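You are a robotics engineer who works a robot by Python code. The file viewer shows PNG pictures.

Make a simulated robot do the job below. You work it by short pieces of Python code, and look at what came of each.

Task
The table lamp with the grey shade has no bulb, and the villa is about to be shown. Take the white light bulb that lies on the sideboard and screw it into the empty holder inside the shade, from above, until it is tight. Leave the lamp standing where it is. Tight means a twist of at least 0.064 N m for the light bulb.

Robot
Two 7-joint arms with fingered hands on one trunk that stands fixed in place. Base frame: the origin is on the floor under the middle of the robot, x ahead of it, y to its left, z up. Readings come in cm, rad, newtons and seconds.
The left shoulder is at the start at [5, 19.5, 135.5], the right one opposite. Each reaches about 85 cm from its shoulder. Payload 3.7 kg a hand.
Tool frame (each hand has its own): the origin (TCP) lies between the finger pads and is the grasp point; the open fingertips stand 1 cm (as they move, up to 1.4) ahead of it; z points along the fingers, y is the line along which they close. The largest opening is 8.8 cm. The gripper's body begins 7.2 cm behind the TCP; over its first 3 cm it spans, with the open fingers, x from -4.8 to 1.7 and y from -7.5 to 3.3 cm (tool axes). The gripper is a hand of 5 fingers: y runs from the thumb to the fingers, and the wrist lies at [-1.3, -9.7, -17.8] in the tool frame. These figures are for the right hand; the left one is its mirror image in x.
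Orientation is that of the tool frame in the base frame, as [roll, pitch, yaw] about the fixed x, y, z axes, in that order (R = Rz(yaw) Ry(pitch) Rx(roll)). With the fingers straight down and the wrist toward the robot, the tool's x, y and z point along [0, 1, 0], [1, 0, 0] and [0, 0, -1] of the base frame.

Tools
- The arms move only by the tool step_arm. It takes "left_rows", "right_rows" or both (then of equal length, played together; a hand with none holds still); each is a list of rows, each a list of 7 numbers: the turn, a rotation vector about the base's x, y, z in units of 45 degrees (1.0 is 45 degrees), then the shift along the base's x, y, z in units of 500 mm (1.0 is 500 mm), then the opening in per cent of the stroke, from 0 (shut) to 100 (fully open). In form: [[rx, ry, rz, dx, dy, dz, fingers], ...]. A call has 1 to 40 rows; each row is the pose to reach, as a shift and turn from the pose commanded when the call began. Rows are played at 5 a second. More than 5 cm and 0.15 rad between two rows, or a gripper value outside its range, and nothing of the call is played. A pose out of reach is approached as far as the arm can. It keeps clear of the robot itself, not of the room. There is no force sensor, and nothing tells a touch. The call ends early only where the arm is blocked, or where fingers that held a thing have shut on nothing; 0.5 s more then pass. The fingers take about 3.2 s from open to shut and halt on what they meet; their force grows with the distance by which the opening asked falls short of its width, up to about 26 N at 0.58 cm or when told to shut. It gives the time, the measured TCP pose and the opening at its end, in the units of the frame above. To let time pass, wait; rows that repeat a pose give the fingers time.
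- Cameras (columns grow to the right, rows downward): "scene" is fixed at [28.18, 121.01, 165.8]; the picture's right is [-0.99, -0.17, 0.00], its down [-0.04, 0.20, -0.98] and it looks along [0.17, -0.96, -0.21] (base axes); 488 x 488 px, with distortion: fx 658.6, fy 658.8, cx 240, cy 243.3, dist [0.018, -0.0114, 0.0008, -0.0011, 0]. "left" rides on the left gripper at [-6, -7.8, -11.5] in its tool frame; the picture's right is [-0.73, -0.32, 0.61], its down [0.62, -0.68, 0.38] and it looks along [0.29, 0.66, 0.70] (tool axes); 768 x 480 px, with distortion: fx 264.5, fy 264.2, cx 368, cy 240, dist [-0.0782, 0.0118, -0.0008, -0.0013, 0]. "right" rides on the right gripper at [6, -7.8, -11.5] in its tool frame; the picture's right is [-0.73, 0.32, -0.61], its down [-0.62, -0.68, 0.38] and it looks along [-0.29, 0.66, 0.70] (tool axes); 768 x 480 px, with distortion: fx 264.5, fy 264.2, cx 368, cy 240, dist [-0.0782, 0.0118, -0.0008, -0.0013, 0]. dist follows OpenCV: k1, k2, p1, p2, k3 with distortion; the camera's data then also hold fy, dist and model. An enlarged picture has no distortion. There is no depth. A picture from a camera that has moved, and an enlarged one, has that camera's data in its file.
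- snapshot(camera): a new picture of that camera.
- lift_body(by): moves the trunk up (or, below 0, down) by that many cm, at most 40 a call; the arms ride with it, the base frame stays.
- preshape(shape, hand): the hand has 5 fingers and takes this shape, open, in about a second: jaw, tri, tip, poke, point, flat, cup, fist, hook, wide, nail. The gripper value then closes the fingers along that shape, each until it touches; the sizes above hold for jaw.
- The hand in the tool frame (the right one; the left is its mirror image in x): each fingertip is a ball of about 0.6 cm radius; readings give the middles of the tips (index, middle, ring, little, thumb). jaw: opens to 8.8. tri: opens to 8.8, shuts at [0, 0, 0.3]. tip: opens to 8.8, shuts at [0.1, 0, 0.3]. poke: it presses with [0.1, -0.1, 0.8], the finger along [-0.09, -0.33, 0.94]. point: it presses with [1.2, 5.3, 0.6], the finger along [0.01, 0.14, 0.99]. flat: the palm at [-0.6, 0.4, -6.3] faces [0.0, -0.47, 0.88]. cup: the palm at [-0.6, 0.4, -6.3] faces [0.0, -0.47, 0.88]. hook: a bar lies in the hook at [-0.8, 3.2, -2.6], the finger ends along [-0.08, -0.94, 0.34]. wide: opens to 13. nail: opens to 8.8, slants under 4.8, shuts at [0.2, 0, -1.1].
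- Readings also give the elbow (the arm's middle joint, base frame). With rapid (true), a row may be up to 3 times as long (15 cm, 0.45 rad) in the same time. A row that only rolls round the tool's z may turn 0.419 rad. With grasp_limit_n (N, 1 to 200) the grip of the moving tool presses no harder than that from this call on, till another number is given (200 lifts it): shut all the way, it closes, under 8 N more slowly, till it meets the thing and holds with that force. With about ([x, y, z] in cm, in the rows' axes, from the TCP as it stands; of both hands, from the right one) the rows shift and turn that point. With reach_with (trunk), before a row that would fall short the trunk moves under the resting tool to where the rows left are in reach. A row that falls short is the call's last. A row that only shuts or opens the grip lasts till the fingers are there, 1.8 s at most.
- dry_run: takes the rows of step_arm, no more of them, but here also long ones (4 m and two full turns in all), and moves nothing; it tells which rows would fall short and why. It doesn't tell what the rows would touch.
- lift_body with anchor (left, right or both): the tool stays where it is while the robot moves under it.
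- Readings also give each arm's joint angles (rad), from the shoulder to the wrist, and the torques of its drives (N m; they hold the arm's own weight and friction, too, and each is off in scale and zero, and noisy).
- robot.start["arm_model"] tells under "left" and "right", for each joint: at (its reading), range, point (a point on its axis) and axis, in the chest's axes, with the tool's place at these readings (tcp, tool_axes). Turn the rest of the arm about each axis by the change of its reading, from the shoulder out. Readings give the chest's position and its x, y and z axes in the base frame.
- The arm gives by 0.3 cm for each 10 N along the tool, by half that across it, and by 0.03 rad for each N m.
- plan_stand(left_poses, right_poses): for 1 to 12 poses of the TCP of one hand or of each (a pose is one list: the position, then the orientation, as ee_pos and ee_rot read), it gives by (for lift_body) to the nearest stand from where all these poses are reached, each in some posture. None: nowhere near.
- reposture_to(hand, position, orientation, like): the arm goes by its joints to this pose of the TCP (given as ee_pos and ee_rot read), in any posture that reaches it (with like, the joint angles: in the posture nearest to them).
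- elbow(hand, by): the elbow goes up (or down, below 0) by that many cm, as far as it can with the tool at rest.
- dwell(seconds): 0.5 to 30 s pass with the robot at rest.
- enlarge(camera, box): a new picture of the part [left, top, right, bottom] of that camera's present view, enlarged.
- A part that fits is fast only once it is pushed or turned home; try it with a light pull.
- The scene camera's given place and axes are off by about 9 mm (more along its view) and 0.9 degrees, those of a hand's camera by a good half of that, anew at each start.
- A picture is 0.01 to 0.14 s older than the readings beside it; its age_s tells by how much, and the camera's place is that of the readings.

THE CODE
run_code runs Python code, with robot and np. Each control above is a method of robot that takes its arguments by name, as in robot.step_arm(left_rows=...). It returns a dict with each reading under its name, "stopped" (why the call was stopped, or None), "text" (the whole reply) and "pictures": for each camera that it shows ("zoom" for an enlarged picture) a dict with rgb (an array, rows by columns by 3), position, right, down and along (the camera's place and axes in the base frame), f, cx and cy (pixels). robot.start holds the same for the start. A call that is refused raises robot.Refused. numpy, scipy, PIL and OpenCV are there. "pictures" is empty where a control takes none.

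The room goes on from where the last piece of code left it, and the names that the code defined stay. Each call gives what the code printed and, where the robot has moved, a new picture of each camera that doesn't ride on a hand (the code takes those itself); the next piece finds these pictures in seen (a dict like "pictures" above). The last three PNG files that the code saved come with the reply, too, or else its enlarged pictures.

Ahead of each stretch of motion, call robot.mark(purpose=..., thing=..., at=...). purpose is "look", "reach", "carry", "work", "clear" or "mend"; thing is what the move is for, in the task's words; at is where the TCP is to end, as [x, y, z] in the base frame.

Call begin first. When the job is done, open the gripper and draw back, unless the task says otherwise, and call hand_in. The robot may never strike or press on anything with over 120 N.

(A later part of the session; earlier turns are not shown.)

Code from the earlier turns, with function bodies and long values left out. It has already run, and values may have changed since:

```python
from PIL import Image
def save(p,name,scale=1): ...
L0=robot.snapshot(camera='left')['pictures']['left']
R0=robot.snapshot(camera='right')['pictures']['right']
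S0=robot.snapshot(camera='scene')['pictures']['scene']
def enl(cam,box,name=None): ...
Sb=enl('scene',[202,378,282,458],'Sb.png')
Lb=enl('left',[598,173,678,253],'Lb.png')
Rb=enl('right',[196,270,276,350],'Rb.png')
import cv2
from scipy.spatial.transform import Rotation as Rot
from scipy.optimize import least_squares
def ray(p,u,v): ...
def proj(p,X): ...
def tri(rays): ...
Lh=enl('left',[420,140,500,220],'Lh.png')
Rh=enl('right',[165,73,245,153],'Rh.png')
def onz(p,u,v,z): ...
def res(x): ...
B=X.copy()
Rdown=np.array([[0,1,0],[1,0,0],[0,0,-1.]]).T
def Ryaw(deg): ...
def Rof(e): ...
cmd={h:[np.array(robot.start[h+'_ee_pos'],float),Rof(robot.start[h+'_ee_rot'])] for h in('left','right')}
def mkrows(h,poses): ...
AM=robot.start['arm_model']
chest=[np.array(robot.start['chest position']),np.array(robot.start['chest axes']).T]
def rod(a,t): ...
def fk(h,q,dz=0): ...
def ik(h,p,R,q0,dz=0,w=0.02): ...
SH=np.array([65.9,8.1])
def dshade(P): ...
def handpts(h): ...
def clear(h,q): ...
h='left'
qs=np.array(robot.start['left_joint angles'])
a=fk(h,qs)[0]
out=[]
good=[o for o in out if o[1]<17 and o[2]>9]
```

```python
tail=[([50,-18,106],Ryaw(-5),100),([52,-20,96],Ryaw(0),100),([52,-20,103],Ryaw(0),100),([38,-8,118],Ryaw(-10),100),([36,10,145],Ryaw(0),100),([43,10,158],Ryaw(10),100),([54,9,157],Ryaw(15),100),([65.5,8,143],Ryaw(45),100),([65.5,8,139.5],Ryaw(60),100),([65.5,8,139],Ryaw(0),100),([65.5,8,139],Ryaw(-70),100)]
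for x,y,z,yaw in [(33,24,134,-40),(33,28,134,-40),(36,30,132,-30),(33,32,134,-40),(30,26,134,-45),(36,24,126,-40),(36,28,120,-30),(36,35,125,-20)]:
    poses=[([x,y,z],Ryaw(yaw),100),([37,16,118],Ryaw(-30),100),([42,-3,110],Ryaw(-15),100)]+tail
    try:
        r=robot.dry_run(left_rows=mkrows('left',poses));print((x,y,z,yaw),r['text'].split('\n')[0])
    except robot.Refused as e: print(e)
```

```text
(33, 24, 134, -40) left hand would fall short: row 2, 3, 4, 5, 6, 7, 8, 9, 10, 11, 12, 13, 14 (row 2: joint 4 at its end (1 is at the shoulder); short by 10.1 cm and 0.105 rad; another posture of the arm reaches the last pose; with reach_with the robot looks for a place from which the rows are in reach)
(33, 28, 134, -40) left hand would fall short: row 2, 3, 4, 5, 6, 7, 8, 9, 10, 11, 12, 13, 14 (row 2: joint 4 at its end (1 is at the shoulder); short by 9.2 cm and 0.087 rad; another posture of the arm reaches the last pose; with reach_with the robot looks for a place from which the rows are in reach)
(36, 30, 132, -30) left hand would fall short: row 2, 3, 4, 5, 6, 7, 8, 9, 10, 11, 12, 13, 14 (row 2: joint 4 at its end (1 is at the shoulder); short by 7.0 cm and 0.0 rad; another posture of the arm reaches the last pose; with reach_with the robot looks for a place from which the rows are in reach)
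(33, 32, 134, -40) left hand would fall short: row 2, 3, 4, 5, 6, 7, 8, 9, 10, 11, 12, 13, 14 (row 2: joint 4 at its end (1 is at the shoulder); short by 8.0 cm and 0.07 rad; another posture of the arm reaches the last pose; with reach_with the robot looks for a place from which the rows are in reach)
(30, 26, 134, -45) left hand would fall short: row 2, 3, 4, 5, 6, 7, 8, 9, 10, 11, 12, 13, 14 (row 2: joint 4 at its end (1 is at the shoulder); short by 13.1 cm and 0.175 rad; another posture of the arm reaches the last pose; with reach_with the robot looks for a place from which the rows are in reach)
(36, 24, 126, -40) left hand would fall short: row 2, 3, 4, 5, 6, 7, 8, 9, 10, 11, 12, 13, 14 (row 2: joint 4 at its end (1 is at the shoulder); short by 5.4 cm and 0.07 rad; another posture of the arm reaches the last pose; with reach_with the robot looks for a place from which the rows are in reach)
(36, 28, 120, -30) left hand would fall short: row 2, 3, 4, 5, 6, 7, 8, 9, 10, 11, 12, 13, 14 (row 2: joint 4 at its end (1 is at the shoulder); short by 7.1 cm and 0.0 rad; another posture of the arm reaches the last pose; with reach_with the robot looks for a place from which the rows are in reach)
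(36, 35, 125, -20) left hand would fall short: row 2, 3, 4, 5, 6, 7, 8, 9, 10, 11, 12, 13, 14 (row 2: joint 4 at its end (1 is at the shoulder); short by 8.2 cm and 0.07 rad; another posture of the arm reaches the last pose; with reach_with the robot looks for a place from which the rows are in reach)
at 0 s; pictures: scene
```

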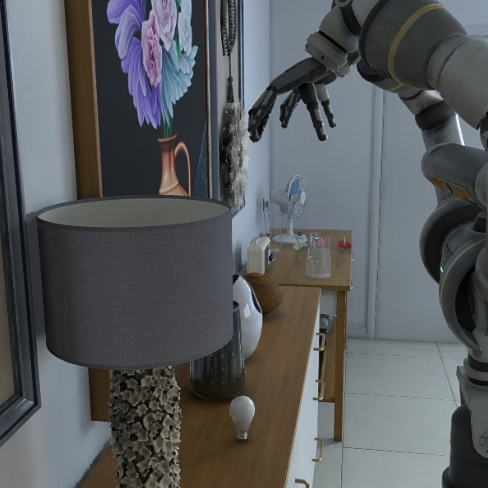

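```python
def Ryt(yaw,tilt): return Rot.from_euler('z',yaw,degrees=True).as_matrix()@Rot.from_euler('y',tilt,degrees=True).as_matrix()@Rdown
for x,y,z,yaw in [(33,24,134,-40),(33,28,134,-40),(36,30,132,-30),(36,24,126,-40),(36,24,134,-20),(36,35,125,-20)]:
  for w2 in [([35,14,116],Ryt(-35,20),100),([38,20,112],Ryt(-35,10),100)]:
    poses=[([x,y,z],Ryaw(yaw),100),w2,([42,-3,109],Ryt(-20,8),100)]+tail
    try:
        r=robot.dry_run(left_rows=mkrows('left',poses));print((x,y,z,yaw),r['text'].split('\n')[0][:260])
    except robot.Refused as e: print(e)
```

```text
(33, 24, 134, -40) left hand would fall short: row 3, 4, 5, 6, 7, 8, 9, 10, 11, 12, 13, 14 (row 3: joint 1, 2 at its end (1 is at the shoulder); short by 9.0 cm and 0.157 rad; another posture of the arm reaches the last pose; with reach_with the robot looks for a place from whic
(33, 24, 134, -40) left hand would fall short: row 3, 4, 5, 6, 7, 8, 9, 10, 11, 12, 13, 14 (row 3: joint 1, 2 at its end (1 is at the shoulder); short by 8.9 cm and 0.105 rad; another posture of the arm reaches the last pose; with reach_with the robot looks for a place from whic
(33, 28, 134, -40) left hand would fall short: row 3, 4, 5, 6, 7, 8, 9, 10, 11, 12, 13, 14 (row 3: joint 1, 2 at its end (1 is at the shoulder); short by 9.0 cm and 0.157 rad; another posture of the arm reaches the last pose; with reach_with the robot looks for a place from whic
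(33, 28, 134, -40) left hand would fall short: row 3, 4, 5, 6, 7, 8, 9, 10, 11, 12, 13, 14 (row 3: joint 1, 2 at its end (1 is at the shoulder); short by 8.9 cm and 0.105 rad; another posture of the arm reaches the last pose; with reach_with the robot looks for a place from whic
(36, 30, 132, -30) left hand would fall short: row 3, 4, 5, 6, 7, 8, 9, 10, 11, 12, 13, 14 (row 3: joint 1, 2 at its end (1 is at the shoulder); short by 9.1 cm and 0.157 rad; another posture of the arm reaches the last pose; with reach_with the robot looks for a place from whic
(36, 30, 132, -30) left hand would fall short: row 3, 4, 5, 6, 7, 8, 9, 10, 11, 12, 13, 14 (row 3: joint 1, 2 at its end (1 is at the shoulder); short by 8.8 cm and 0.105 rad; another posture of the arm reaches the last pose; with reach_with the robot looks for a place from whic
(36, 24, 126, -40) left hand would fall short: row 3, 4, 5, 6, 7, 8, 9, 10, 11, 12, 13, 14 (row 3: joint 1, 2 at its end (1 is at the shoulder); short by 8.9 cm and 0.157 rad; another posture of the arm reaches the last pose; with reach_with the robot looks for a place from whic
(36, 24, 126, -40) left hand would fall short: row 3, 4, 5, 6, 7, 8, 9, 10, 11, 12, 13, 14 (row 3: joint 1, 2 at its end (1 is at the shoulder); short by 8.8 cm and 0.105 rad; another posture of the arm reaches the last pose; with reach_with the robot looks for a place from whic
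(36, 24, 134, -20) left hand would fall short: row 3, 4, 5, 6, 7, 8, 9, 10, 11, 12, 13, 14 (row 3: joint 1, 2 at its end (1 is at the shoulder); short by 9.0 cm and 0.157 rad; another posture of the arm reaches the last pose; with reach_with the robot looks for a place from whic
(36, 24, 134, -20) left hand would fall short: row 3, 4, 5, 6, 7, 8, 9, 10, 11, 12, 13, 14 (row 3: joint 1, 2 at its end (1 is at the shoulder); short by 8.9 cm and 0.105 rad; another posture of the arm reaches the last pose; with reach_with the robot looks for a place from whic
(36, 35, 125, -20) every row is in reach
(36, 35, 125, -20) every row is in reach
at 0 s; pictures: scene
```

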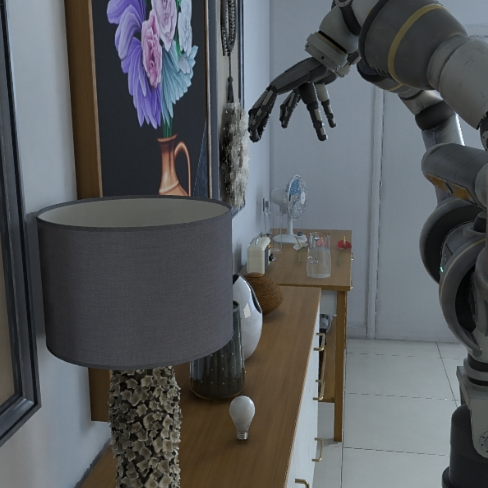

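```python
from scipy.interpolate import PchipInterpolator,CubicSpline
def spline(keys,step=4.0,astep=7.0,ease=True,kind='pchip'):
    # keys: x,y,z,yaw,tilt,g
    K=np.array(keys,float)
    d=np.maximum(np.linalg.norm(np.diff(K[:,:3],axis=0),axis=1)/step,np.linalg.norm(np.diff(K[:,3:5],axis=0),axis=1)/astep)
    s=np.r_[0,np.cumsum(d)]
    f=PchipInterpolator(s,K) if kind=='pchip' else CubicSpline(s,K,bc_type='natural')
    ss=np.linspace(0,s[-1],1000);Q=f(ss)
    dd=np.maximum(np.linalg.norm(np.diff(Q[:,:3],axis=0),axis=1)/step,np.linalg.norm(np.diff(Q[:,3:5],axis=0),axis=1)/astep)
    L=np.r_[0,np.cumsum(dd)]
    n=int(np.ceil(L[-1]+(1.8 if ease else 0)))
    w=np.ones(n)
    if ease and n>=4: w[0]=w[-1]=.38;w[1]=w[-2]=.75
    c=np.cumsum(w)/w.sum()*L[-1]
    Q=f(np.interp(c,L,ss))
    return [(q[:3],Ryt(q[3],q[4]),float(np.clip(q[5],0,100))) for q in Q]
p0=cmd['left'][0]
for yy in (27,29,31,33,35):
    keys=[[*p0,0,0,100],[36.5,yy-3,143,-10,0,100],[36,yy,126,-20,0,100],[37,19,113,-33,10,100],[42,-3,109,-20,6,100]]
    ps=spline(keys,kind='cubic')
    r=robot.dry_run(left_rows=mkrows('left',ps+tail));print(yy,len(ps),r['text'].split('\n')[0][:200], min(dshade(p+handpts('left')@R.T).min() for p,R,g in ps))
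```

```text
27 21 every row is in reach 7.903830643694086
29 21 every row is in reach 7.8495195253051255
31 22 every row is in reach 7.674361242917326
33 22 every row is in reach 7.468870143480877
35 23 every row is in reach 7.282647073379307
at 0 s; pictures: scene
```

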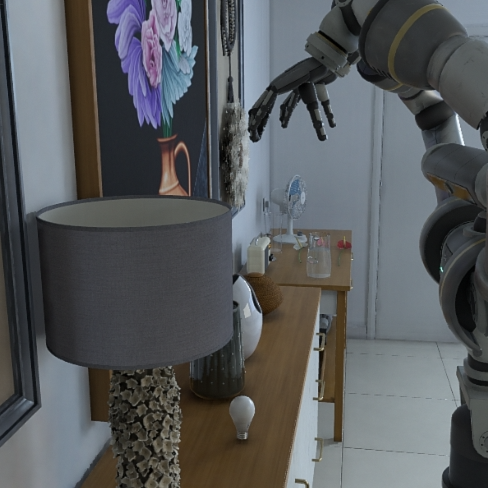

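```python
def tiles(cam,boxes): return [enl(cam,b) for b in boxes]
TL0=tiles('left',[[330,20,586,180],[330,140,586,300],[512,0,768,160],[512,140,768,300],[420,250,676,410]])
TR0=tiles('right',[[40,0,296,160],[0,130,256,290],[160,270,416,430],[250,120,506,280],[480,0,736,160]])
TS0=tiles('scene',[[0,0,244,244],[20,180,264,424],[100,300,288,488],[180,220,380,420]])
log=[]
def go(poses,h='left',**kw):
    r=robot.step_arm(**{h+'_rows':mkrows(h,poses)},**kw)
    if r['stopped'] is None and 'short' not in r['text']:
        cmd[h]=[np.array(poses[-1][0],float),poses[-1][1]]
    else:
        print('!!',r['text'])
    log.append(r);show(r,h);return r
def show(r,h='left'):
    R=Rof(r[h+'_ee_rot'])
    print('t',r['time_s'],'pos',r[h+'_ee_pos'],'cmd',cmd[h][0],'rot',np.degrees(Rot.from_matrix(R@Rdown.T).as_rotvec()),'w',r[h+'_gripper_width'],'stop',r['stopped'])
    print('  q',r[h+'_joint angles'],'tau',r[h+'_joint torques'],'elb',r[h+'_elbow'],'chest',r['chest position'])
    print('  tips',r[h+'_fingertips'])
robot.mark(purpose='reach',thing='white light bulb',at=[52,-20,96.3])
r=robot.preshape(shape='tri',hand='left');show(r)
yy=29
keys=[[*p0,0,0,100],[36.5,yy-3,143,-10,0,100],[36,yy,126,-20,0,100],[37,19,113,-33,10,100],[42,-3,109,-20,6,100]]
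r1=go(spline(keys,kind='cubic'))
L1=robot.snapshot(camera='left')['pictures']['left'];save(L1,'L1.png',1.5)
R1=robot.snapshot(camera='right')['pictures']['right'];save(R1,'R1.png',1.5)
```

```text
t 0.9 pos [38.54, 19.51, 160.06] cmd [ 38.54  19.51 160.06] rot [ 0.   -0.09  0.07] w 8.64 stop None
  q [-0.11, 2.436, 0.97, 1.616, 2.159, -1.548, 0.719] tau [6.42, 5.74, 3.17, -4.41, -0.26, 0.36, 0.03] elb [9.69, 39.66, 161.93] chest [2.96, -0.01, 135.47]
  tips [[-0.74, 4.87, 0.17], [0.63, 5.04, 0.29], [2.06, -0.61, -4.13], [3.16, -0.68, -4.73], [-0.06, -5.01, 0.07]]
t 6.3 pos [42.0, -3.05, 108.82] cmd [ 42.  -3. 109.] rot [  1.05   6.28 -20.02] w 8.64 stop None
  q [0.737, 0.297, -0.981, 2.124, 0.466, -1.817, 0.85] tau [12.57, -1.16, 4.09, 3.33, -0.3, 0.4, 0.0] elb [28.21, 27.0, 112.69] chest [2.93, -0.03, 135.6]
  tips [[-0.74, 4.87, 0.17], [0.63, 5.04, 0.29], [2.15, -0.55, -4.65], [3.02, -0.76, -5.21], [-0.06, -5.01, 0.07]]
at 6 s; pictures: scene, L1.png, R1.png
```

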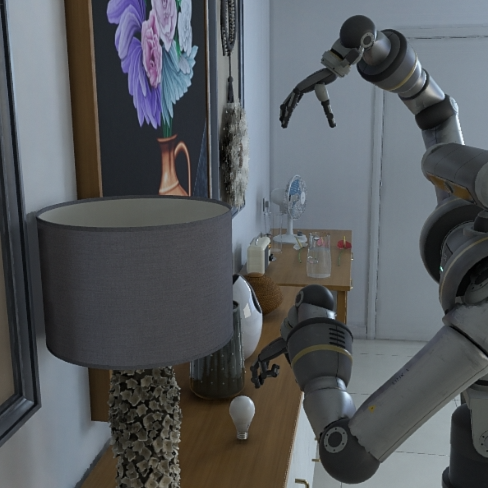

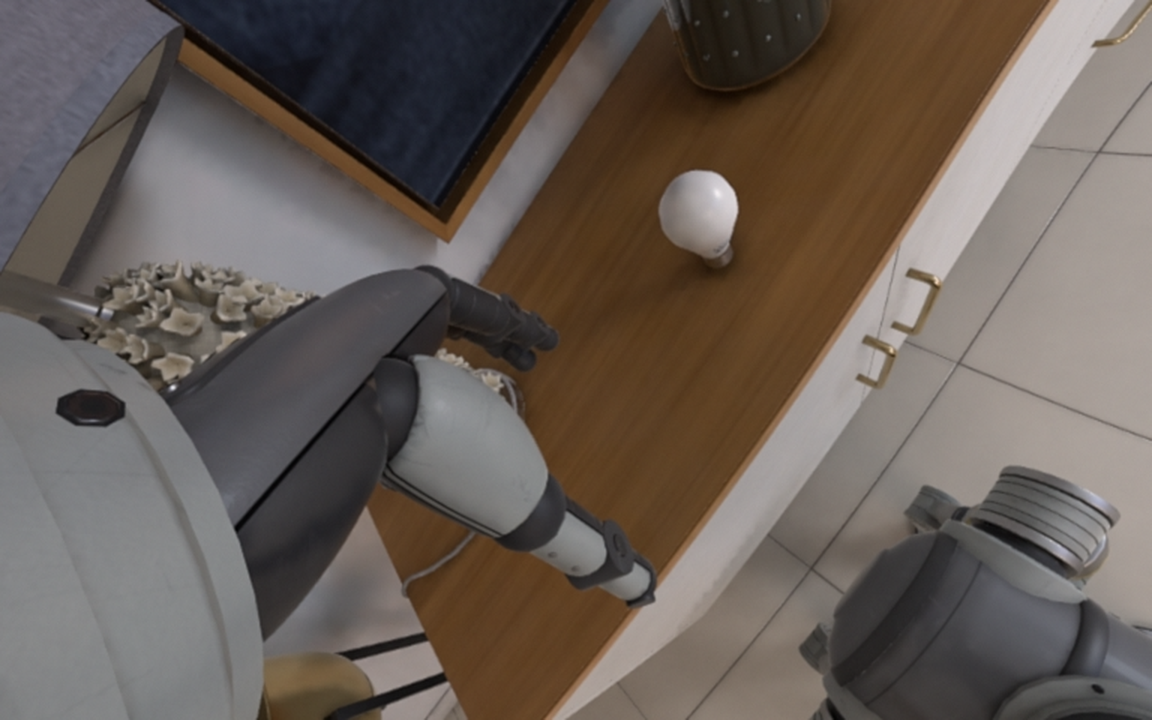

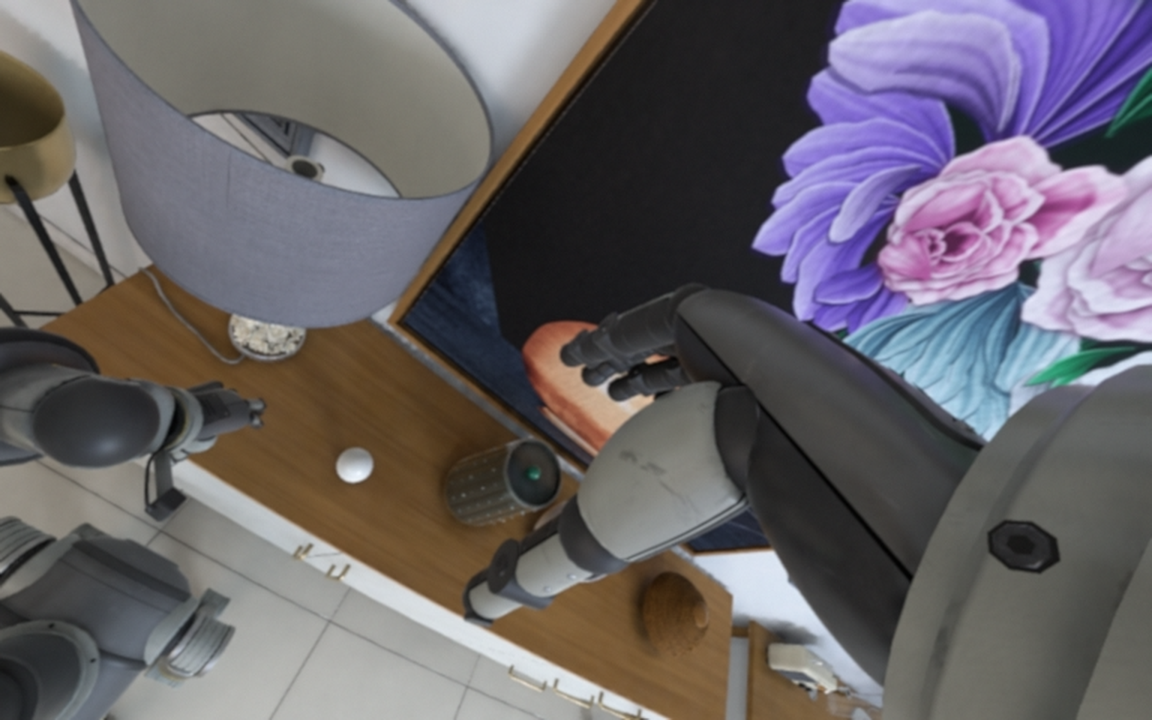

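```python
TL1=tiles('left',[[100,0,356,160],[340,0,596,160],[400,80,656,240],[512,140,768,300],[40,140,296,300],[230,300,486,460]])
Lb1=enl('left',[416,100,516,190],'Lb1.png')
Sh1=enl('scene',[230,320,310,400],'Sh1.png')
Lf1=enl('left',[280,170,480,420],'Lf1.png')
print(proj(Lb1,[B,B-[0,0,8]]))
P=np.array(r1['left_ee_pos']);R=Rof(r1['left_ee_rot'])
tips=P+np.array(r1['left_fingertips'])@R.T
print(proj(Lf1,tips),proj(Sh1,tips))
```

```text
[[354.6  204.04]
 [439.94 383.63]]
[[340.73 108.45]
 [315.72 129.73]
 [196.2  246.86]
 [154.32 269.39]
 [440.72 395.93]] [[173.78 415.39]
 [150.44 433.1 ]
 [263.81 324.91]
 [255.77 318.36]
 [428.68 452.23]]
at 6 s; pictures: Lb1.png, Sh1.png, Lf1.png
```

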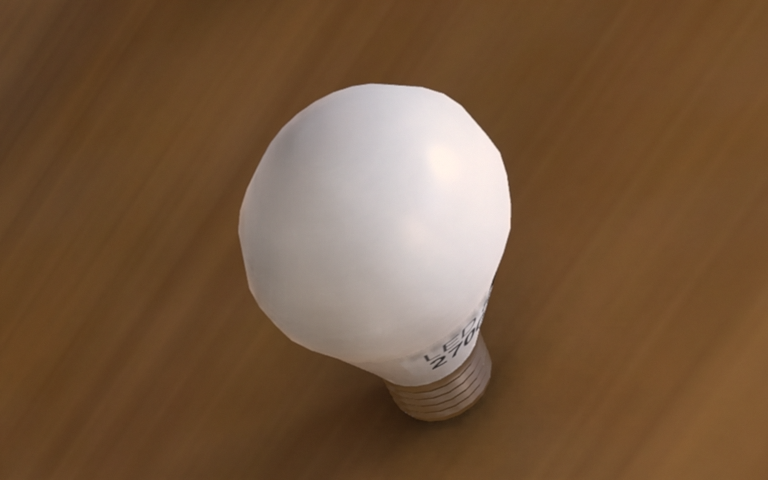

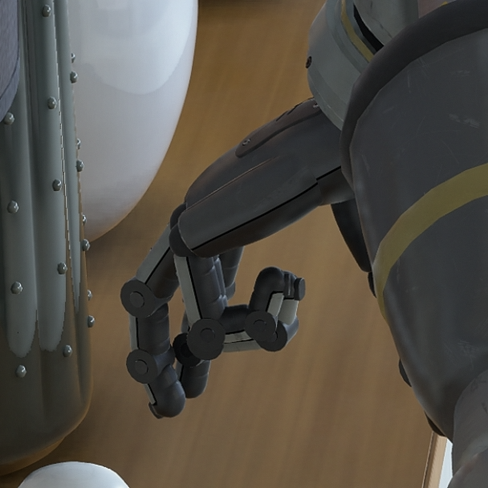

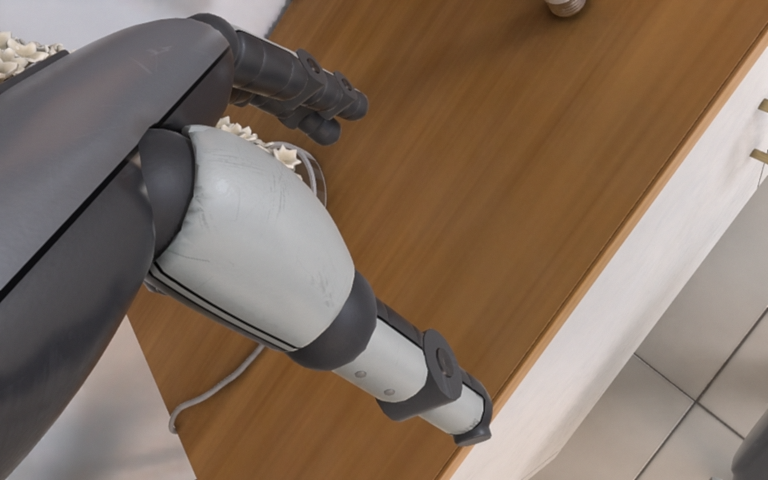

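```python
print(tri([ray(Lb1,375,220),ray(Lb,378,245),ray(Rb,393,235),ray(Sb,244.5-22,188+33)]))
keys=[[42,-3,109,-20,6,100],[48.5,-15,107,-7,2,100],[52,-20.2,103.5,0,0,100]]
ps=spline(keys,kind='cubic')
print(robot.dry_run(left_rows=mkrows('left',ps+tail[1:]))['text'].split('\n')[0])
r2=go(ps)
L2=robot.snapshot(camera='left')['pictures']['left'];save(L2,'L2.png',1.5)
Sb2=enl('scene',[192,348,292,448],'Sb2.png')
Lf2=enl('left',[320,190,520,420],'Lf2.png')
```

```text
(array([ 52.5 , -20.47,  94.31]), [0.21, 0.33, 0.54, 0.63])
every row is in reach
t 8.4 pos [51.71, -20.03, 103.29] cmd [ 52.  -20.2 103.5] rot [0.17 0.38 0.01] w 8.64 stop None
  q [1.091, -0.175, -1.429, 1.253, 0.422, -1.501, 1.384] tau [16.33, -4.32, 5.11, 2.64, -0.46, 0.11, 0.02] elb [33.96, 10.67, 121.14] chest [2.93, -0.04, 135.59]
  tips [[-0.74, 4.87, 0.17], [0.63, 5.04, 0.29], [2.06, -0.62, -4.72], [3.02, -0.76, -5.21], [-0.06, -5.01, 0.07]]
at 8 s; pictures: scene, L2.png, Sb2.png, Lf2.png
```

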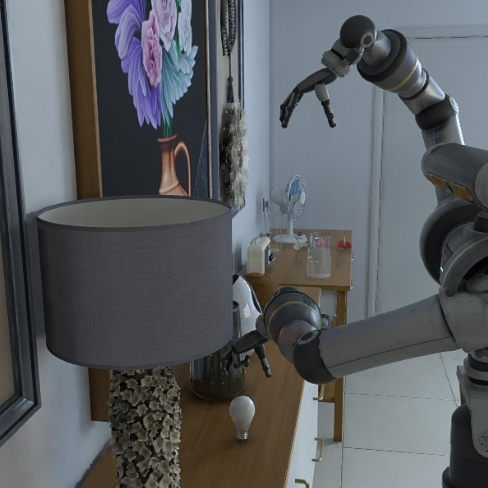

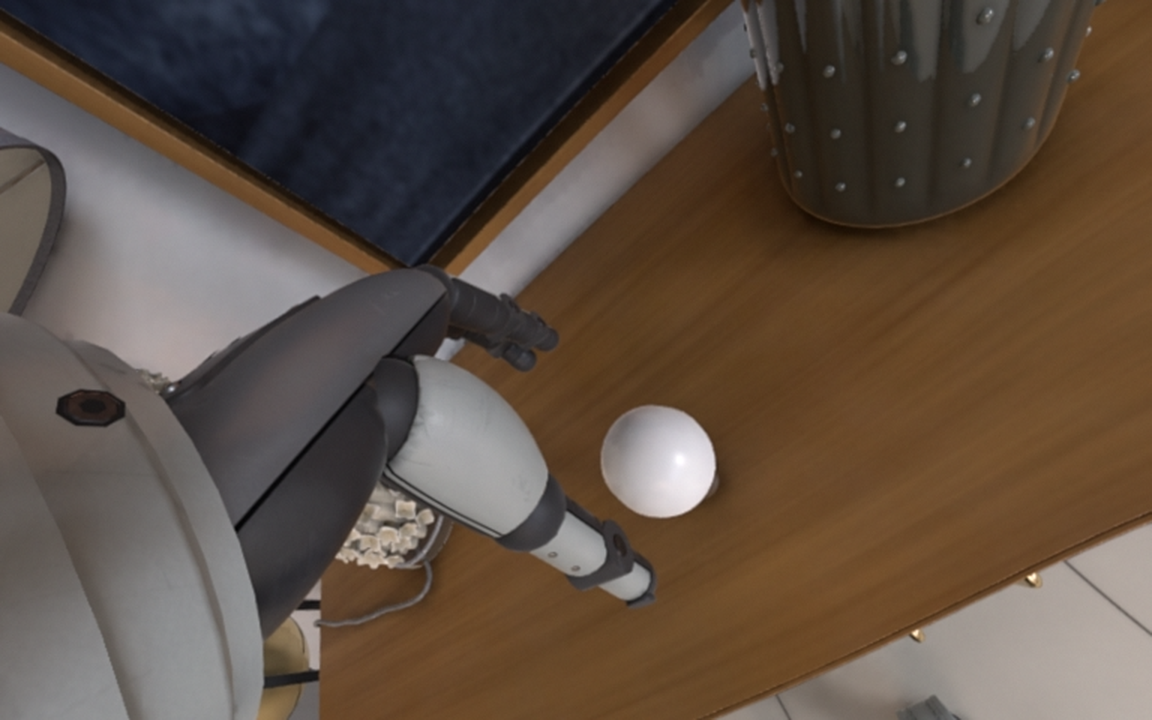

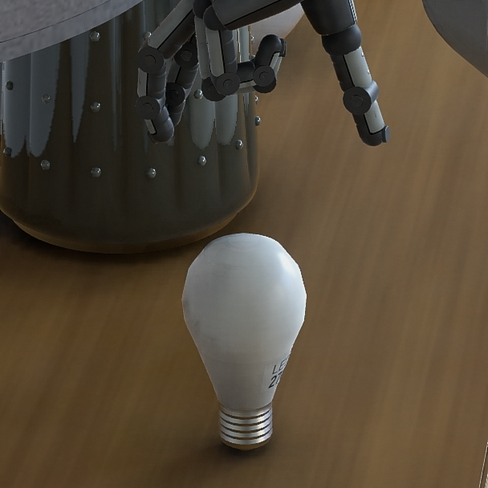

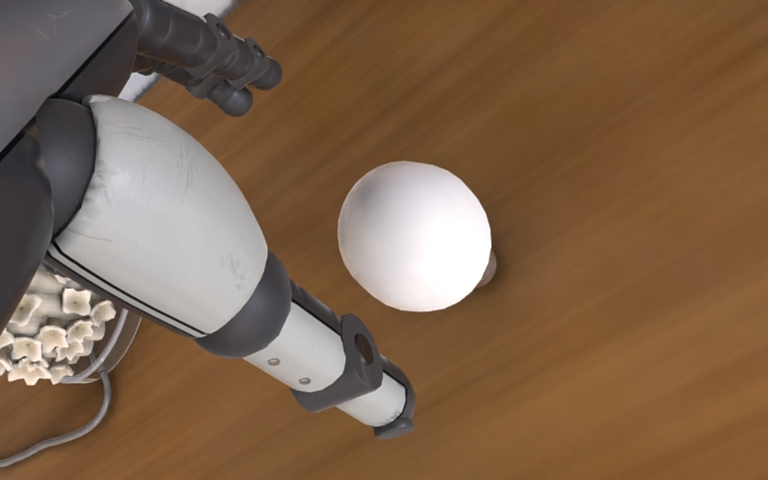

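```python
TL2=tiles('left',[[480,0,736,160],[330,230,586,390],[120,300,376,460],[130,40,386,200]])
TR1=tiles('right',[[40,0,296,160],[60,150,316,310],[160,270,416,430],[270,270,398,350]])
TS1=tiles('scene',[[180,330,260,410],[202,378,282,458]])
views={'L0':TL0+[Lb,Lh,L0],'L1':TL1+[Lb1,L1],'L2':TL2+[L2],'R':TR1+[Rb,Rh,R1],'S':TS1+TS0+[S0]}
for k in views: print(k,views[k][0]['position'],views[k][-1]['position'])
def best(v,X,m=25):
    bp=None
    for p in v:
        u=proj(p,X)[0];hh,ww=p['rgb'].shape[:2]
        if (X-p['position'])@p['along']>0 and m<u[0]<ww-m and m<u[1]<hh-m and (bp is None or p['f']>bp['f']): bp=p
    return bp
def virt(p,X,half,n=240,up=(0,0,1)):
    o=np.array(p['position']);al=X-o;D=np.linalg.norm(al);al=al/D
    ri=np.cross(al,up);ri/=np.linalg.norm(ri);do=np.cross(al,ri);f=n/2/half*D
    uu,vv=np.meshgrid(np.arange(n),np.arange(n))
    P=o+((uu-n/2)/f)[...,None]*ri+((vv-n/2)/f)[...,None]*do+al
    q=proj(p,P.reshape(-1,3)).reshape(n,n,2).astype(np.float32)
    return dict(rgb=cv2.remap(np.ascontiguousarray(p['rgb']).astype(np.uint8),q[...,0],q[...,1],cv2.INTER_CUBIC),position=o,right=ri,down=do,along=al,f=f,cx=n/2,cy=n/2)
F={}
F['ball']=tri([ray(Lb1,375,220),ray(Lf2,414,236),ray(Lb,378,245)])[0]
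F['frame']=tri([ray(L1,437/1.5,207/1.5),ray(R0,399/1.5,322/1.5)])[0]
F['cord']=tri([ray(L1,406/1.5,590/1.5),ray(L2,320/1.5,624/1.5),ray(L0,688/1.5,459/1.5)])[0]
F['tile1']=onz(L1,960/1.5,364/1.5,0)
F['tile2']=onz(L1,1101/1.5,151/1.5,0)
F['tile3']=onz(L1,811/1.5,568/1.5,0)
F['stud']=tri([ray(L1,735/1.5,53/1.5),ray(L2,900/1.5,182/1.5)])[0]
print(F)
V={}
M=np.zeros((len(F)*200,5*200,3),np.uint8)
for i,(k,X) in enumerate(F.items()):
    for j,(c,v) in enumerate(views.items()):
        p=best(v,X,10)
        if p is None: continue
        V[k,c]=virt(p,X,5,200);M[i*200:i*200+200,j*200:j*200+200]=V[k,c]['rgb']
Image.fromarray(M).save('M.png')
```

```text
L0 [ 30.8   13.43 171.45] [ 30.8   13.43 171.45]
L1 [ 34.01  -6.45 121.13] [ 34.01  -6.45 121.13]
L2 [ 44.19 -26.25 114.81] [ 44.19 -26.25 114.81]
R [ 30.65 -13.81 171.66] [ 30.66 -13.81 171.66]
S [ 28.18 121.01 165.8 ] [ 28.18 121.01 165.8 ]
{'ball': array([ 52.46, -20.77,  94.21]), 'frame': array([ 78.28,  -9.97, 100.18]), 'cord': array([61.89, 29.9 , 87.01]), 'tile1': array([ 29.49, -52.26,   0.  ]), 'tile2': array([  29.37, -112.77,    0.  ]), 'tile3': array([30.17,  7.97,  0.  ]), 'stud': array([ 60.9 , -41.58,  89.99])}
at 8 s; pictures: M.png
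```

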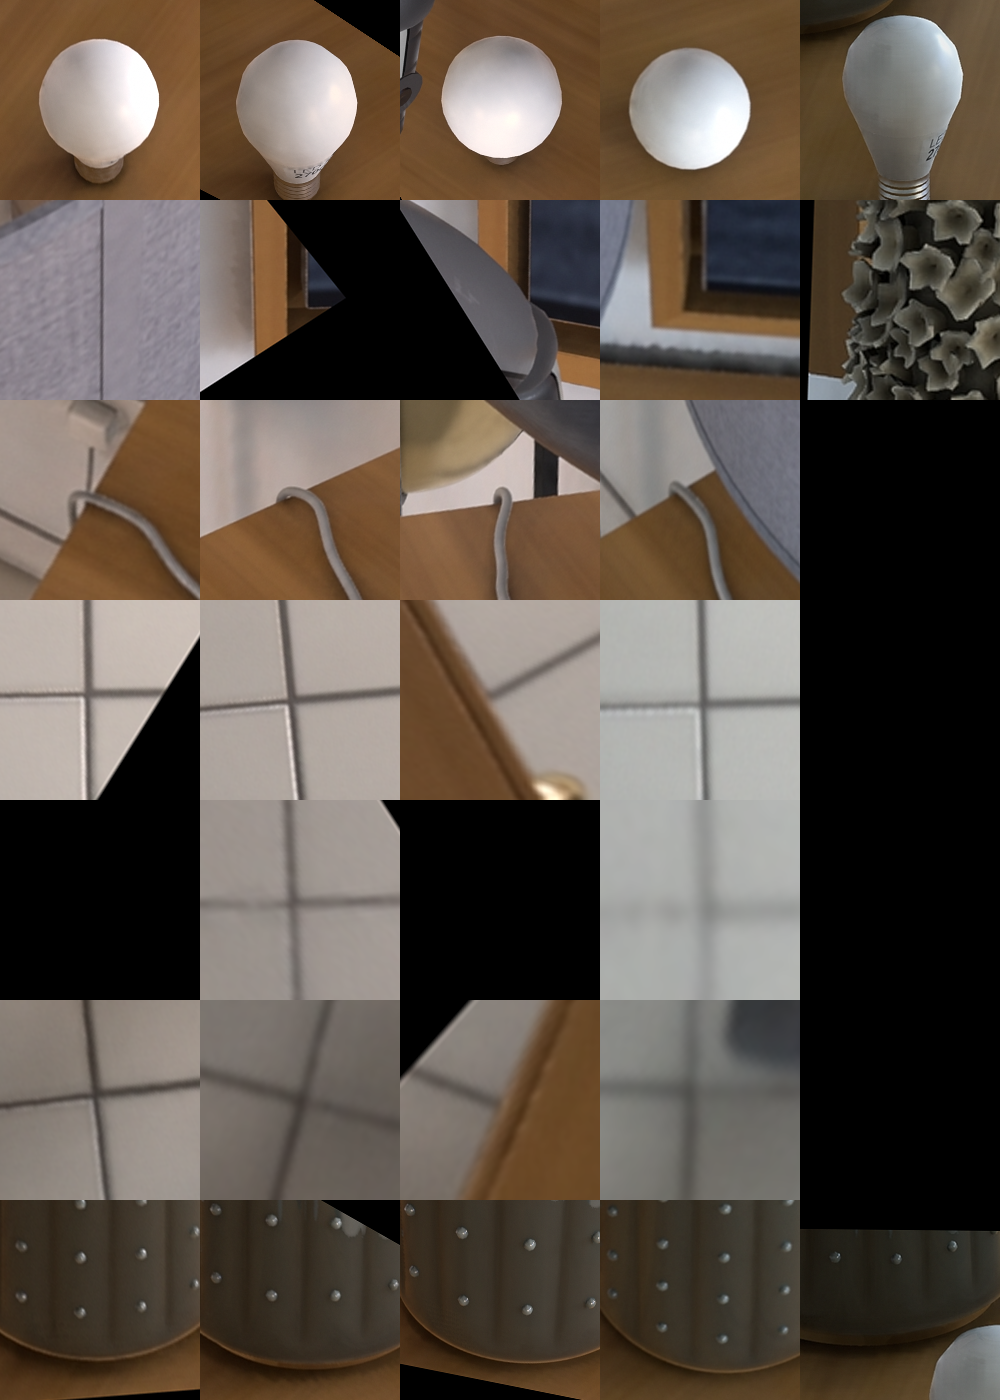

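```python
obs=[]  # (name, view, picture, u,v, sigma_cm)
def add(k,d,sig,src=None):
    for c,uv in d.items(): obs.append((k,c,V[src or k,c],*uv,sig))
add('ball',dict(L0=(99,99),L1=(96.5,102),L2=(101.5,97),R=(89.5,108),S=(102.5,78)),.06)
add('frame',dict(L1=(107,107),R=(101,85)),.1)
add('cord',dict(L0=(82,96),L1=(91,91),L2=(102,91),R=(78,86)),.2)
add('tile1',dict(L0=(88,93),L1=(91,101),R=(104,104)),.1)
add('tile2',dict(L1=(93,103),R=(105,112)),.15)
add('tile3',dict(L0=(95,96),L1=(103,100),R=(91,89)),.15)
add('sA',dict(L0=(80,112),L1=(72,95),L2=(64,101),R=(62,127),S=(153,46)),.06,'stud')
add('sB',dict(L0=(142,106),L1=(136,95),L2=(128,109),R=(123,138)),.06,'stud')
add('sC',dict(L0=(21,96),L1=(16,77),L2=(14,71),S=(97,59)),.06,'stud')
obs+= [('holder','L0',Lh,360,223.5,.04),('holder','R',Rh,381,246.5,.04)]
obs+= [('corner','L0',L0,746/1.5,555/1.5,.3),('corner','R',R0,11/1.5,346/1.5,.3),('knob','L0',L0,1072/1.5,89/1.5,.2),('knob','R',R0,534/1.5,474/1.5,.2)]
def pose(r,h='left'): return np.array(r[h+'_ee_pos'],float),Rof(r[h+'_ee_rot'])
PO={'L0':pose(robot.start),'L1':pose(r1),'L2':pose(r2)}
ft=np.array(r2['left_fingertips'])
tobs=[('L2',ft[0],'L2',Lf2,266,73,.1),('L2',ft[1],'L2',Lf2,236,101,.1),('L2',ft[4],'L2',Lf2,381,403,.2),('L2',ft[1],'S',Sb2,162,132,.12),('L2',ft[4],'S',Sb2,372,134,.12),('L1',ft[1],'S',Sh1,168,400,.12),('L1',ft[0],'S',Sh1,192,383,.12)]
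def rv(v): return Rot.from_rotvec(v).as_matrix()
def cray(c,o,d,cal,dp=None):
    if c[0]=='L':
        P,R=PO[c];o=o+R@cal['L'][:3];d=R@rv(cal['L'][3:])@R.T@d
        if dp is not None and c in dp: Q=rv(dp[c][3:]);o=P+dp[c][:3]+Q@(o-P);d=Q@d
        return o,d
    return o+cal[c][:3],rv(cal[c][3:])@d
def bundle():
    global cal,dp,PT
    names=sorted({o[0] for o in obs});ps=list(PO)
    rr=[ray(o[2],o[3],o[4]) for o in obs];tr=[ray(o[3],o[4],o[5]) for o in tobs]
    X0=[tri([r for r,o in zip(rr,obs) if o[0]==n])[0] for n in names]
    def un(x):
        return {c:x[6*i:6*i+6] for i,c in enumerate('LRS')},{c:x[18+6*i:24+6*i] for i,c in enumerate(ps)},dict(zip(names,x[18+6*len(ps):].reshape(-1,3)))
    def f(x):
        cal,dp,PT=un(x);out=[]
        for ob,(o,d) in zip(obs,rr):
            o,d=cray(ob[1],o,d,cal,dp);out+=list(np.cross(PT[ob[0]]-o,d)/ob[5])
        for ob,(o,d) in zip(tobs,tr):
            P,R=PO[ob[0]];X=P+dp[ob[0]][:3]+rv(dp[ob[0]][3:])@R@ob[1]
            o,d=cray(ob[2],o,d,cal,dp);out+=list(np.cross(X-o,d)/ob[6])
        for c,s in (('L',.3),('R',.33),('S',.6)): out+=list(cal[c][:3]/s)+list(cal[c][3:]/(s*.0175))
        for c in ps: out+=list(dp[c][:3]/.1)+list(dp[c][3:]/.002)
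        for n in names:
            if n.startswith('tile'): out.append(PT[n][2]/.2)
        return np.array(out)
    s=least_squares(f,np.r_[np.zeros(18+6*len(ps)),np.ravel(X0)],x_scale='jac')
    cal,dp,PT=un(s.x);sd=un(np.sqrt(np.diag(np.linalg.inv(s.jac.T@s.jac))))
    print('chi2',2*s.cost)
    for c in cal: print(c,cal[c][:3],np.degrees(cal[c][3:]),'+-',sd[0][c][:3])
    for c in dp: print(c,dp[c][:3],np.degrees(dp[c][3:]))
    for n in PT: print(n,PT[n],'+-',sd[2][n])
    e=np.linalg.norm(s.fun[:3*(len(obs)+len(tobs))].reshape(-1,3),axis=1);print(e)
bundle()
```

```text
chi2 491.1768042072457
L [ 0.72 -0.22 -0.12] [-0.29  0.46  1.17] +- [0.08 0.1  0.09]
R [-0.14  0.2  -0.63] [ 0.29 -0.49 -1.27] +- [0.19 0.18 0.17]
S [-4.95  0.75 -0.64] [-0.21  0.94  2.71] +- [0.43 0.55 0.48]
L0 [ 0.21 -0.06 -0.01] [-0.11 -0.17 -0.16]
L1 [-0.08  0.07  0.15] [ 0.07 -0.08 -0.03]
L2 [ 0.03 -0.05 -0.08] [ 0.06  0.23 -0.03]
ball [ 52.62 -20.08  94.27] +- [0.11 0.11 0.12]
cord [62.92 31.03 87.67] +- [0.25 0.23 0.31]
corner [42.13 31.29 86.4 ] +- [0.34 0.56 1.43]
frame [ 79.98 -10.51  99.62] +- [0.26 0.15 0.24]
holder [ 66.69   7.99 131.3 ] +- [0.21 0.11 0.24]
knob [ 61.77 -44.98 112.11] +- [0.45 0.6  0.78]
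sA [ 59.55 -38.    93.04] +- [0.14 0.15 0.15]
sB [ 57.4  -39.96  92.55] +- [0.15 0.16 0.18]
sC [ 62.54 -37.66  92.66] +- [0.15 0.16 0.16]
tile1 [ 29.85 -50.77  -0.01] +- [0.26 0.29 0.2 ]
tile2 [  28.35 -110.49    0.09] +- [0.34 0.44 0.2 ]
tile3 [31.56  9.5   0.  ] +- [0.31 0.26 0.2 ]
[5.21 2.13 0.67 3.01 8.62 0.46 0.46 1.89 0.55 1.82 1.47 0.42 0.36 0.68 1.51 1.32 0.24 0.05 0.19 1.93 3.9  1.2  3.39 3.8  1.31 1.17 1.3  1.17 3.66 2.44 2.67
 8.59 0.29 0.29 0.14 0.14 0.08 0.08 1.59 0.74 2.48 3.57 4.32 1.99 1.75]
at 8 s; pictures: none, as the robot has not moved
```

```python
obs=[o for o in obs if not(o[1]=='S' and o[0][0]=='s')]
bundle()
print([(o[0],o[1]) for o in obs])
def ccam(c,p):
    q=dict(p);o=np.array(p['position'],float)
    for k in('right','down','along'): q['position'],q[k]=cray(c,o,np.array(p[k],float),cal,dp)
    return q
print(proj(ccam('S',V['stud','S']),[PT['sA'],PT['sB'],PT['sC']]))
```

```text
chi2 20.317183014062582
L [ 0.61  0.15 -0.08] [-0.12  0.04 -0.08] +- [0.08 0.1  0.1 ]
R [ 0.15  0.01 -0.12] [ 0.03 -0.38  0.02] +- [0.19 0.18 0.17]
S [0.02 0.05 0.02] [ 0.47 -0.02  0.2 ] +- [0.5  0.57 0.52]
L0 [0.03 0.   0.02] [ 0.01 -0.   -0.07]
L1 [-0.05 -0.02 -0.02] [-0.01 -0.01  0.  ]
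L2 [0.01 0.02 0.01] [-0.02  0.01  0.06]
ball [ 52.87 -20.08  94.28] +- [0.11 0.12 0.12]
cord [62.22 31.37 87.16] +- [0.25 0.24 0.32]
corner [41.31 30.92 86.76] +- [0.33 0.55 1.43]
frame [80.79 -9.88 98.92] +- [0.27 0.15 0.25]
holder [ 66.62   8.56 131.37] +- [0.21 0.12 0.24]
knob [ 63.41 -45.44 111.4 ] +- [0.46 0.59 0.78]
sA [ 61.08 -38.56  91.88] +- [0.17 0.16 0.19]
sB [ 58.59 -40.29  91.98] +- [0.17 0.16 0.19]
sC [ 64.04 -37.94  92.04] +- [0.19 0.18 0.21]
tile1 [ 30.6  -51.87  -0.04] +- [0.27 0.3  0.2 ]
tile2 [  30.46 -111.97    0.04] +- [0.36 0.46 0.2 ]
tile3 [30.93  8.54  0.  ] +- [0.31 0.27 0.2 ]
[0.49 0.59 0.19 0.19 0.06 0.72 0.72 1.19 0.63 0.82 0.55 0.24 0.76 0.68 0.67 0.59 0.05 0.36 0.4  0.23 0.24 0.42 0.05 0.46 0.06 0.45 0.07 0.08 0.18 0.13 0.13
 0.13 0.14 0.14 0.19 0.19 1.53 0.34 1.18 0.3  0.46 0.25 0.35]
[('ball', 'L0'), ('ball', 'L1'), ('ball', 'L2'), ('ball', 'R'), ('ball', 'S'), ('frame', 'L1'), ('frame', 'R'), ('cord', 'L0'), ('cord', 'L1'), ('cord', 'L2'), ('cord', 'R'), ('tile1', 'L0'), ('tile1', 'L1'), ('tile1', 'R'), ('tile2', 'L1'), ('tile2', 'R'), ('tile3', 'L0'), ('tile3', 'L1'), ('tile3', 'R'), ('sA', 'L0'), ('sA', 'L1'), ('sA', 'L2'), ('sA', 'R'), ('sB', 'L0'), ('sB', 'L1'), ('sB', 'L2'), ('sB', 'R'), ('sC', 'L0'), ('sC', 'L1'), ('sC', 'L2'), ('holder', 'L0'), ('holder', 'R'), ('corner', 'L0'), ('corner', 'R'), ('knob', 'L0'), ('knob', 'R')]
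[[ 99.31  60.5 ]
 [155.67  48.34]
 [ 37.5   57.67]]
at 8 s; pictures: none, as the robot has not moved
```

```python
add('sA',dict(S=(97,59)),.06,'stud');add('sB',dict(S=(153,46)),.06,'stud');add('sC',dict(S=(35,57)),.06,'stud')
import io,contextlib
with contextlib.redirect_stdout(io.StringIO()): bundle()
print(PT['ball'],PT['holder'])
off=cmd['left'][0]-(PO['L2'][0]+dp['L2'][:3]);print(off)
T=PT['ball']+[0,0,0.45]+off
c=cmd['left'][0]
keys=[[*c,0,0,100],[T[0]-.1,T[1],T[2]+4,0,0,100],[*T,0,0,88]]
robot.mark(purpose='reach',thing='white light bulb',at=(T-off).tolist())
r3=go(spline(keys,step=2))
Sb3=enl('scene',[192,358,292,458],'Sb3.png')
Lf3=enl('left',[320,190,520,420],'Lf3.png')
```

```text
[ 52.89 -20.09  94.27] [ 66.6    8.59 131.39]
[ 0.27 -0.19  0.2 ]
t 10.3 pos [52.96, -20.2, 94.77] cmd [ 53.16 -20.28  94.93] rot [ 0.17  0.26 -0.1 ] w 7.94 stop None
  q [1.019, -0.232, -1.546, 1.002, 0.391, -1.267, 1.419] tau [15.22, -5.51, 4.12, 2.27, -0.41, 0.16, -0.02] elb [32.05, 8.97, 118.94] chest [2.91, -0.02, 135.4]
  tips [[-0.76, 3.96, 0.52], [0.75, 4.36, 0.33], [2.06, -0.62, -4.72], [2.96, -0.57, -5.25], [-0.01, -3.87, 0.47]]
at 10 s; pictures: scene, Sb3.png, Lf3.png
```

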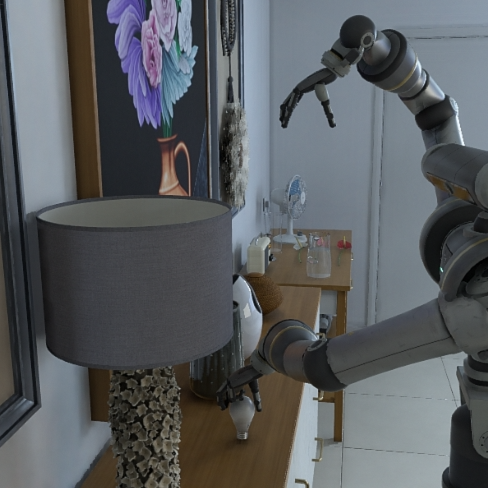

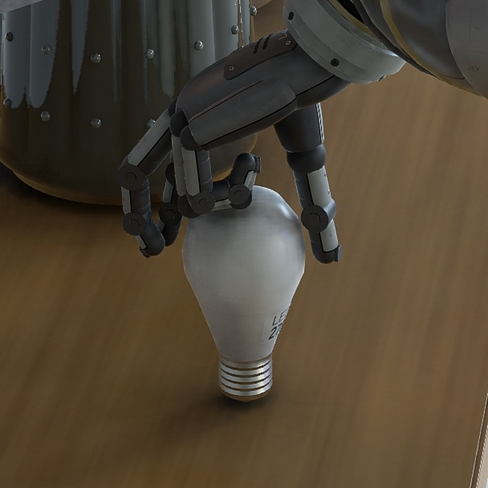

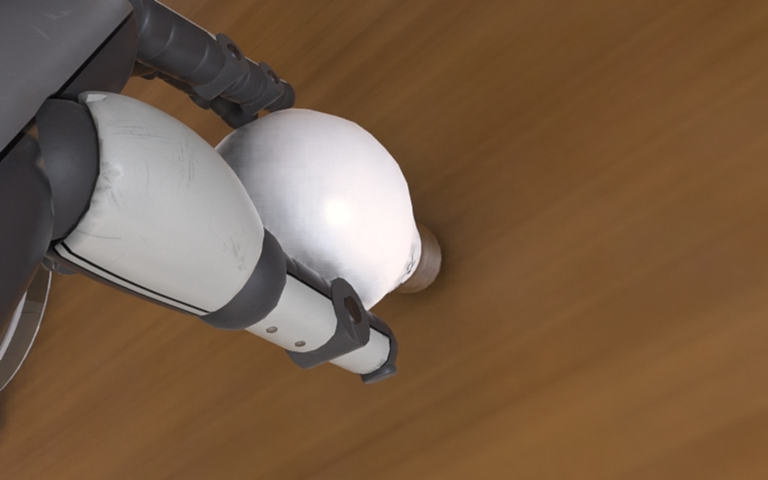

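```python
Sb3b=enl('scene',[202,378,282,458])
r4=go([(cmd['left'][0],cmd['left'][1],0)],grasp_limit_n=6)
Sb4=enl('scene',[192,358,292,458],'Sb4.png')
Lf4=enl('left',[320,190,520,420],'Lf4.png')
print(r4['text'])
```

```text
t 12.4 pos [52.96, -20.19, 94.79] cmd [ 53.16 -20.28  94.93] rot [ 0.17  0.26 -0.1 ] w 5.36 stop None
  q [1.019, -0.23, -1.545, 1.004, 0.391, -1.269, 1.419] tau [15.43, -4.95, 4.06, 2.46, -0.34, 0.04, 0.07] elb [31.84, 9.19, 118.77] chest [2.91, -0.02, 135.4]
  tips [[-0.66, 3.18, 0.36], [0.77, 3.22, 0.32], [2.08, -0.68, -4.97], [2.99, -0.72, -5.41], [0.04, -3.48, 0.23]]
time_s: 12.4
left_ee_pos: [52.96, -20.19, 94.79]
left_ee_rot: [-3.137, -0.003, 1.569]
left_gripper_width: 5.36
left_shape: tri
left_fingertips: [[-0.66, 3.18, 0.36], [0.77, 3.22, 0.32], [2.08, -0.68, -4.97], [2.99, -0.72, -5.41], [0.04, -3.48, 0.23]]
left_joint angles: [1.019, -0.23, -1.545, 1.004, 0.391, -1.269, 1.419]
left_joint torques: [15.43, -4.95, 4.06, 2.46, -0.34, 0.04, 0.07]
left_elbow: [31.84, 9.19, 118.77]
right_ee_pos: [38.2, -19.88, 159.94]
right_ee_rot: [3.142, -0.003, 1.569]
right_gripper_width: 8.76
right_shape: jaw
right_fingertips: [[0.42, 4.88, 0.14], [-0.92, 5.01, 0.31], [-2.3, 5.03, -0.04], [-3.6, 4.78, -1.64], [-0.07, -5.03, 0.14]]
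right_joint angles: [-0.15, 2.41, 1.038, 1.614, 2.121, -1.588, 0.737]
right_joint torques: [9.5, 4.46, 3.27, -4.32, -0.49, 0.24, 0.01]
right_elbow: [10.47, -39.95, 161.56]
left joints allow a turn about the tool's z of: [1.745, -0.349]
trunk travel left (down, up): [-37.0, 4.6]
chest position: [2.91, -0.02, 135.4]
chest axes: [[1.0, 0.0, 0.0015], [0.0, 1.0, 0.0], [-0.0015, 0.0, 1.0]]
at 12 s; pictures: scene, Sb4.png, Lf4.png
```

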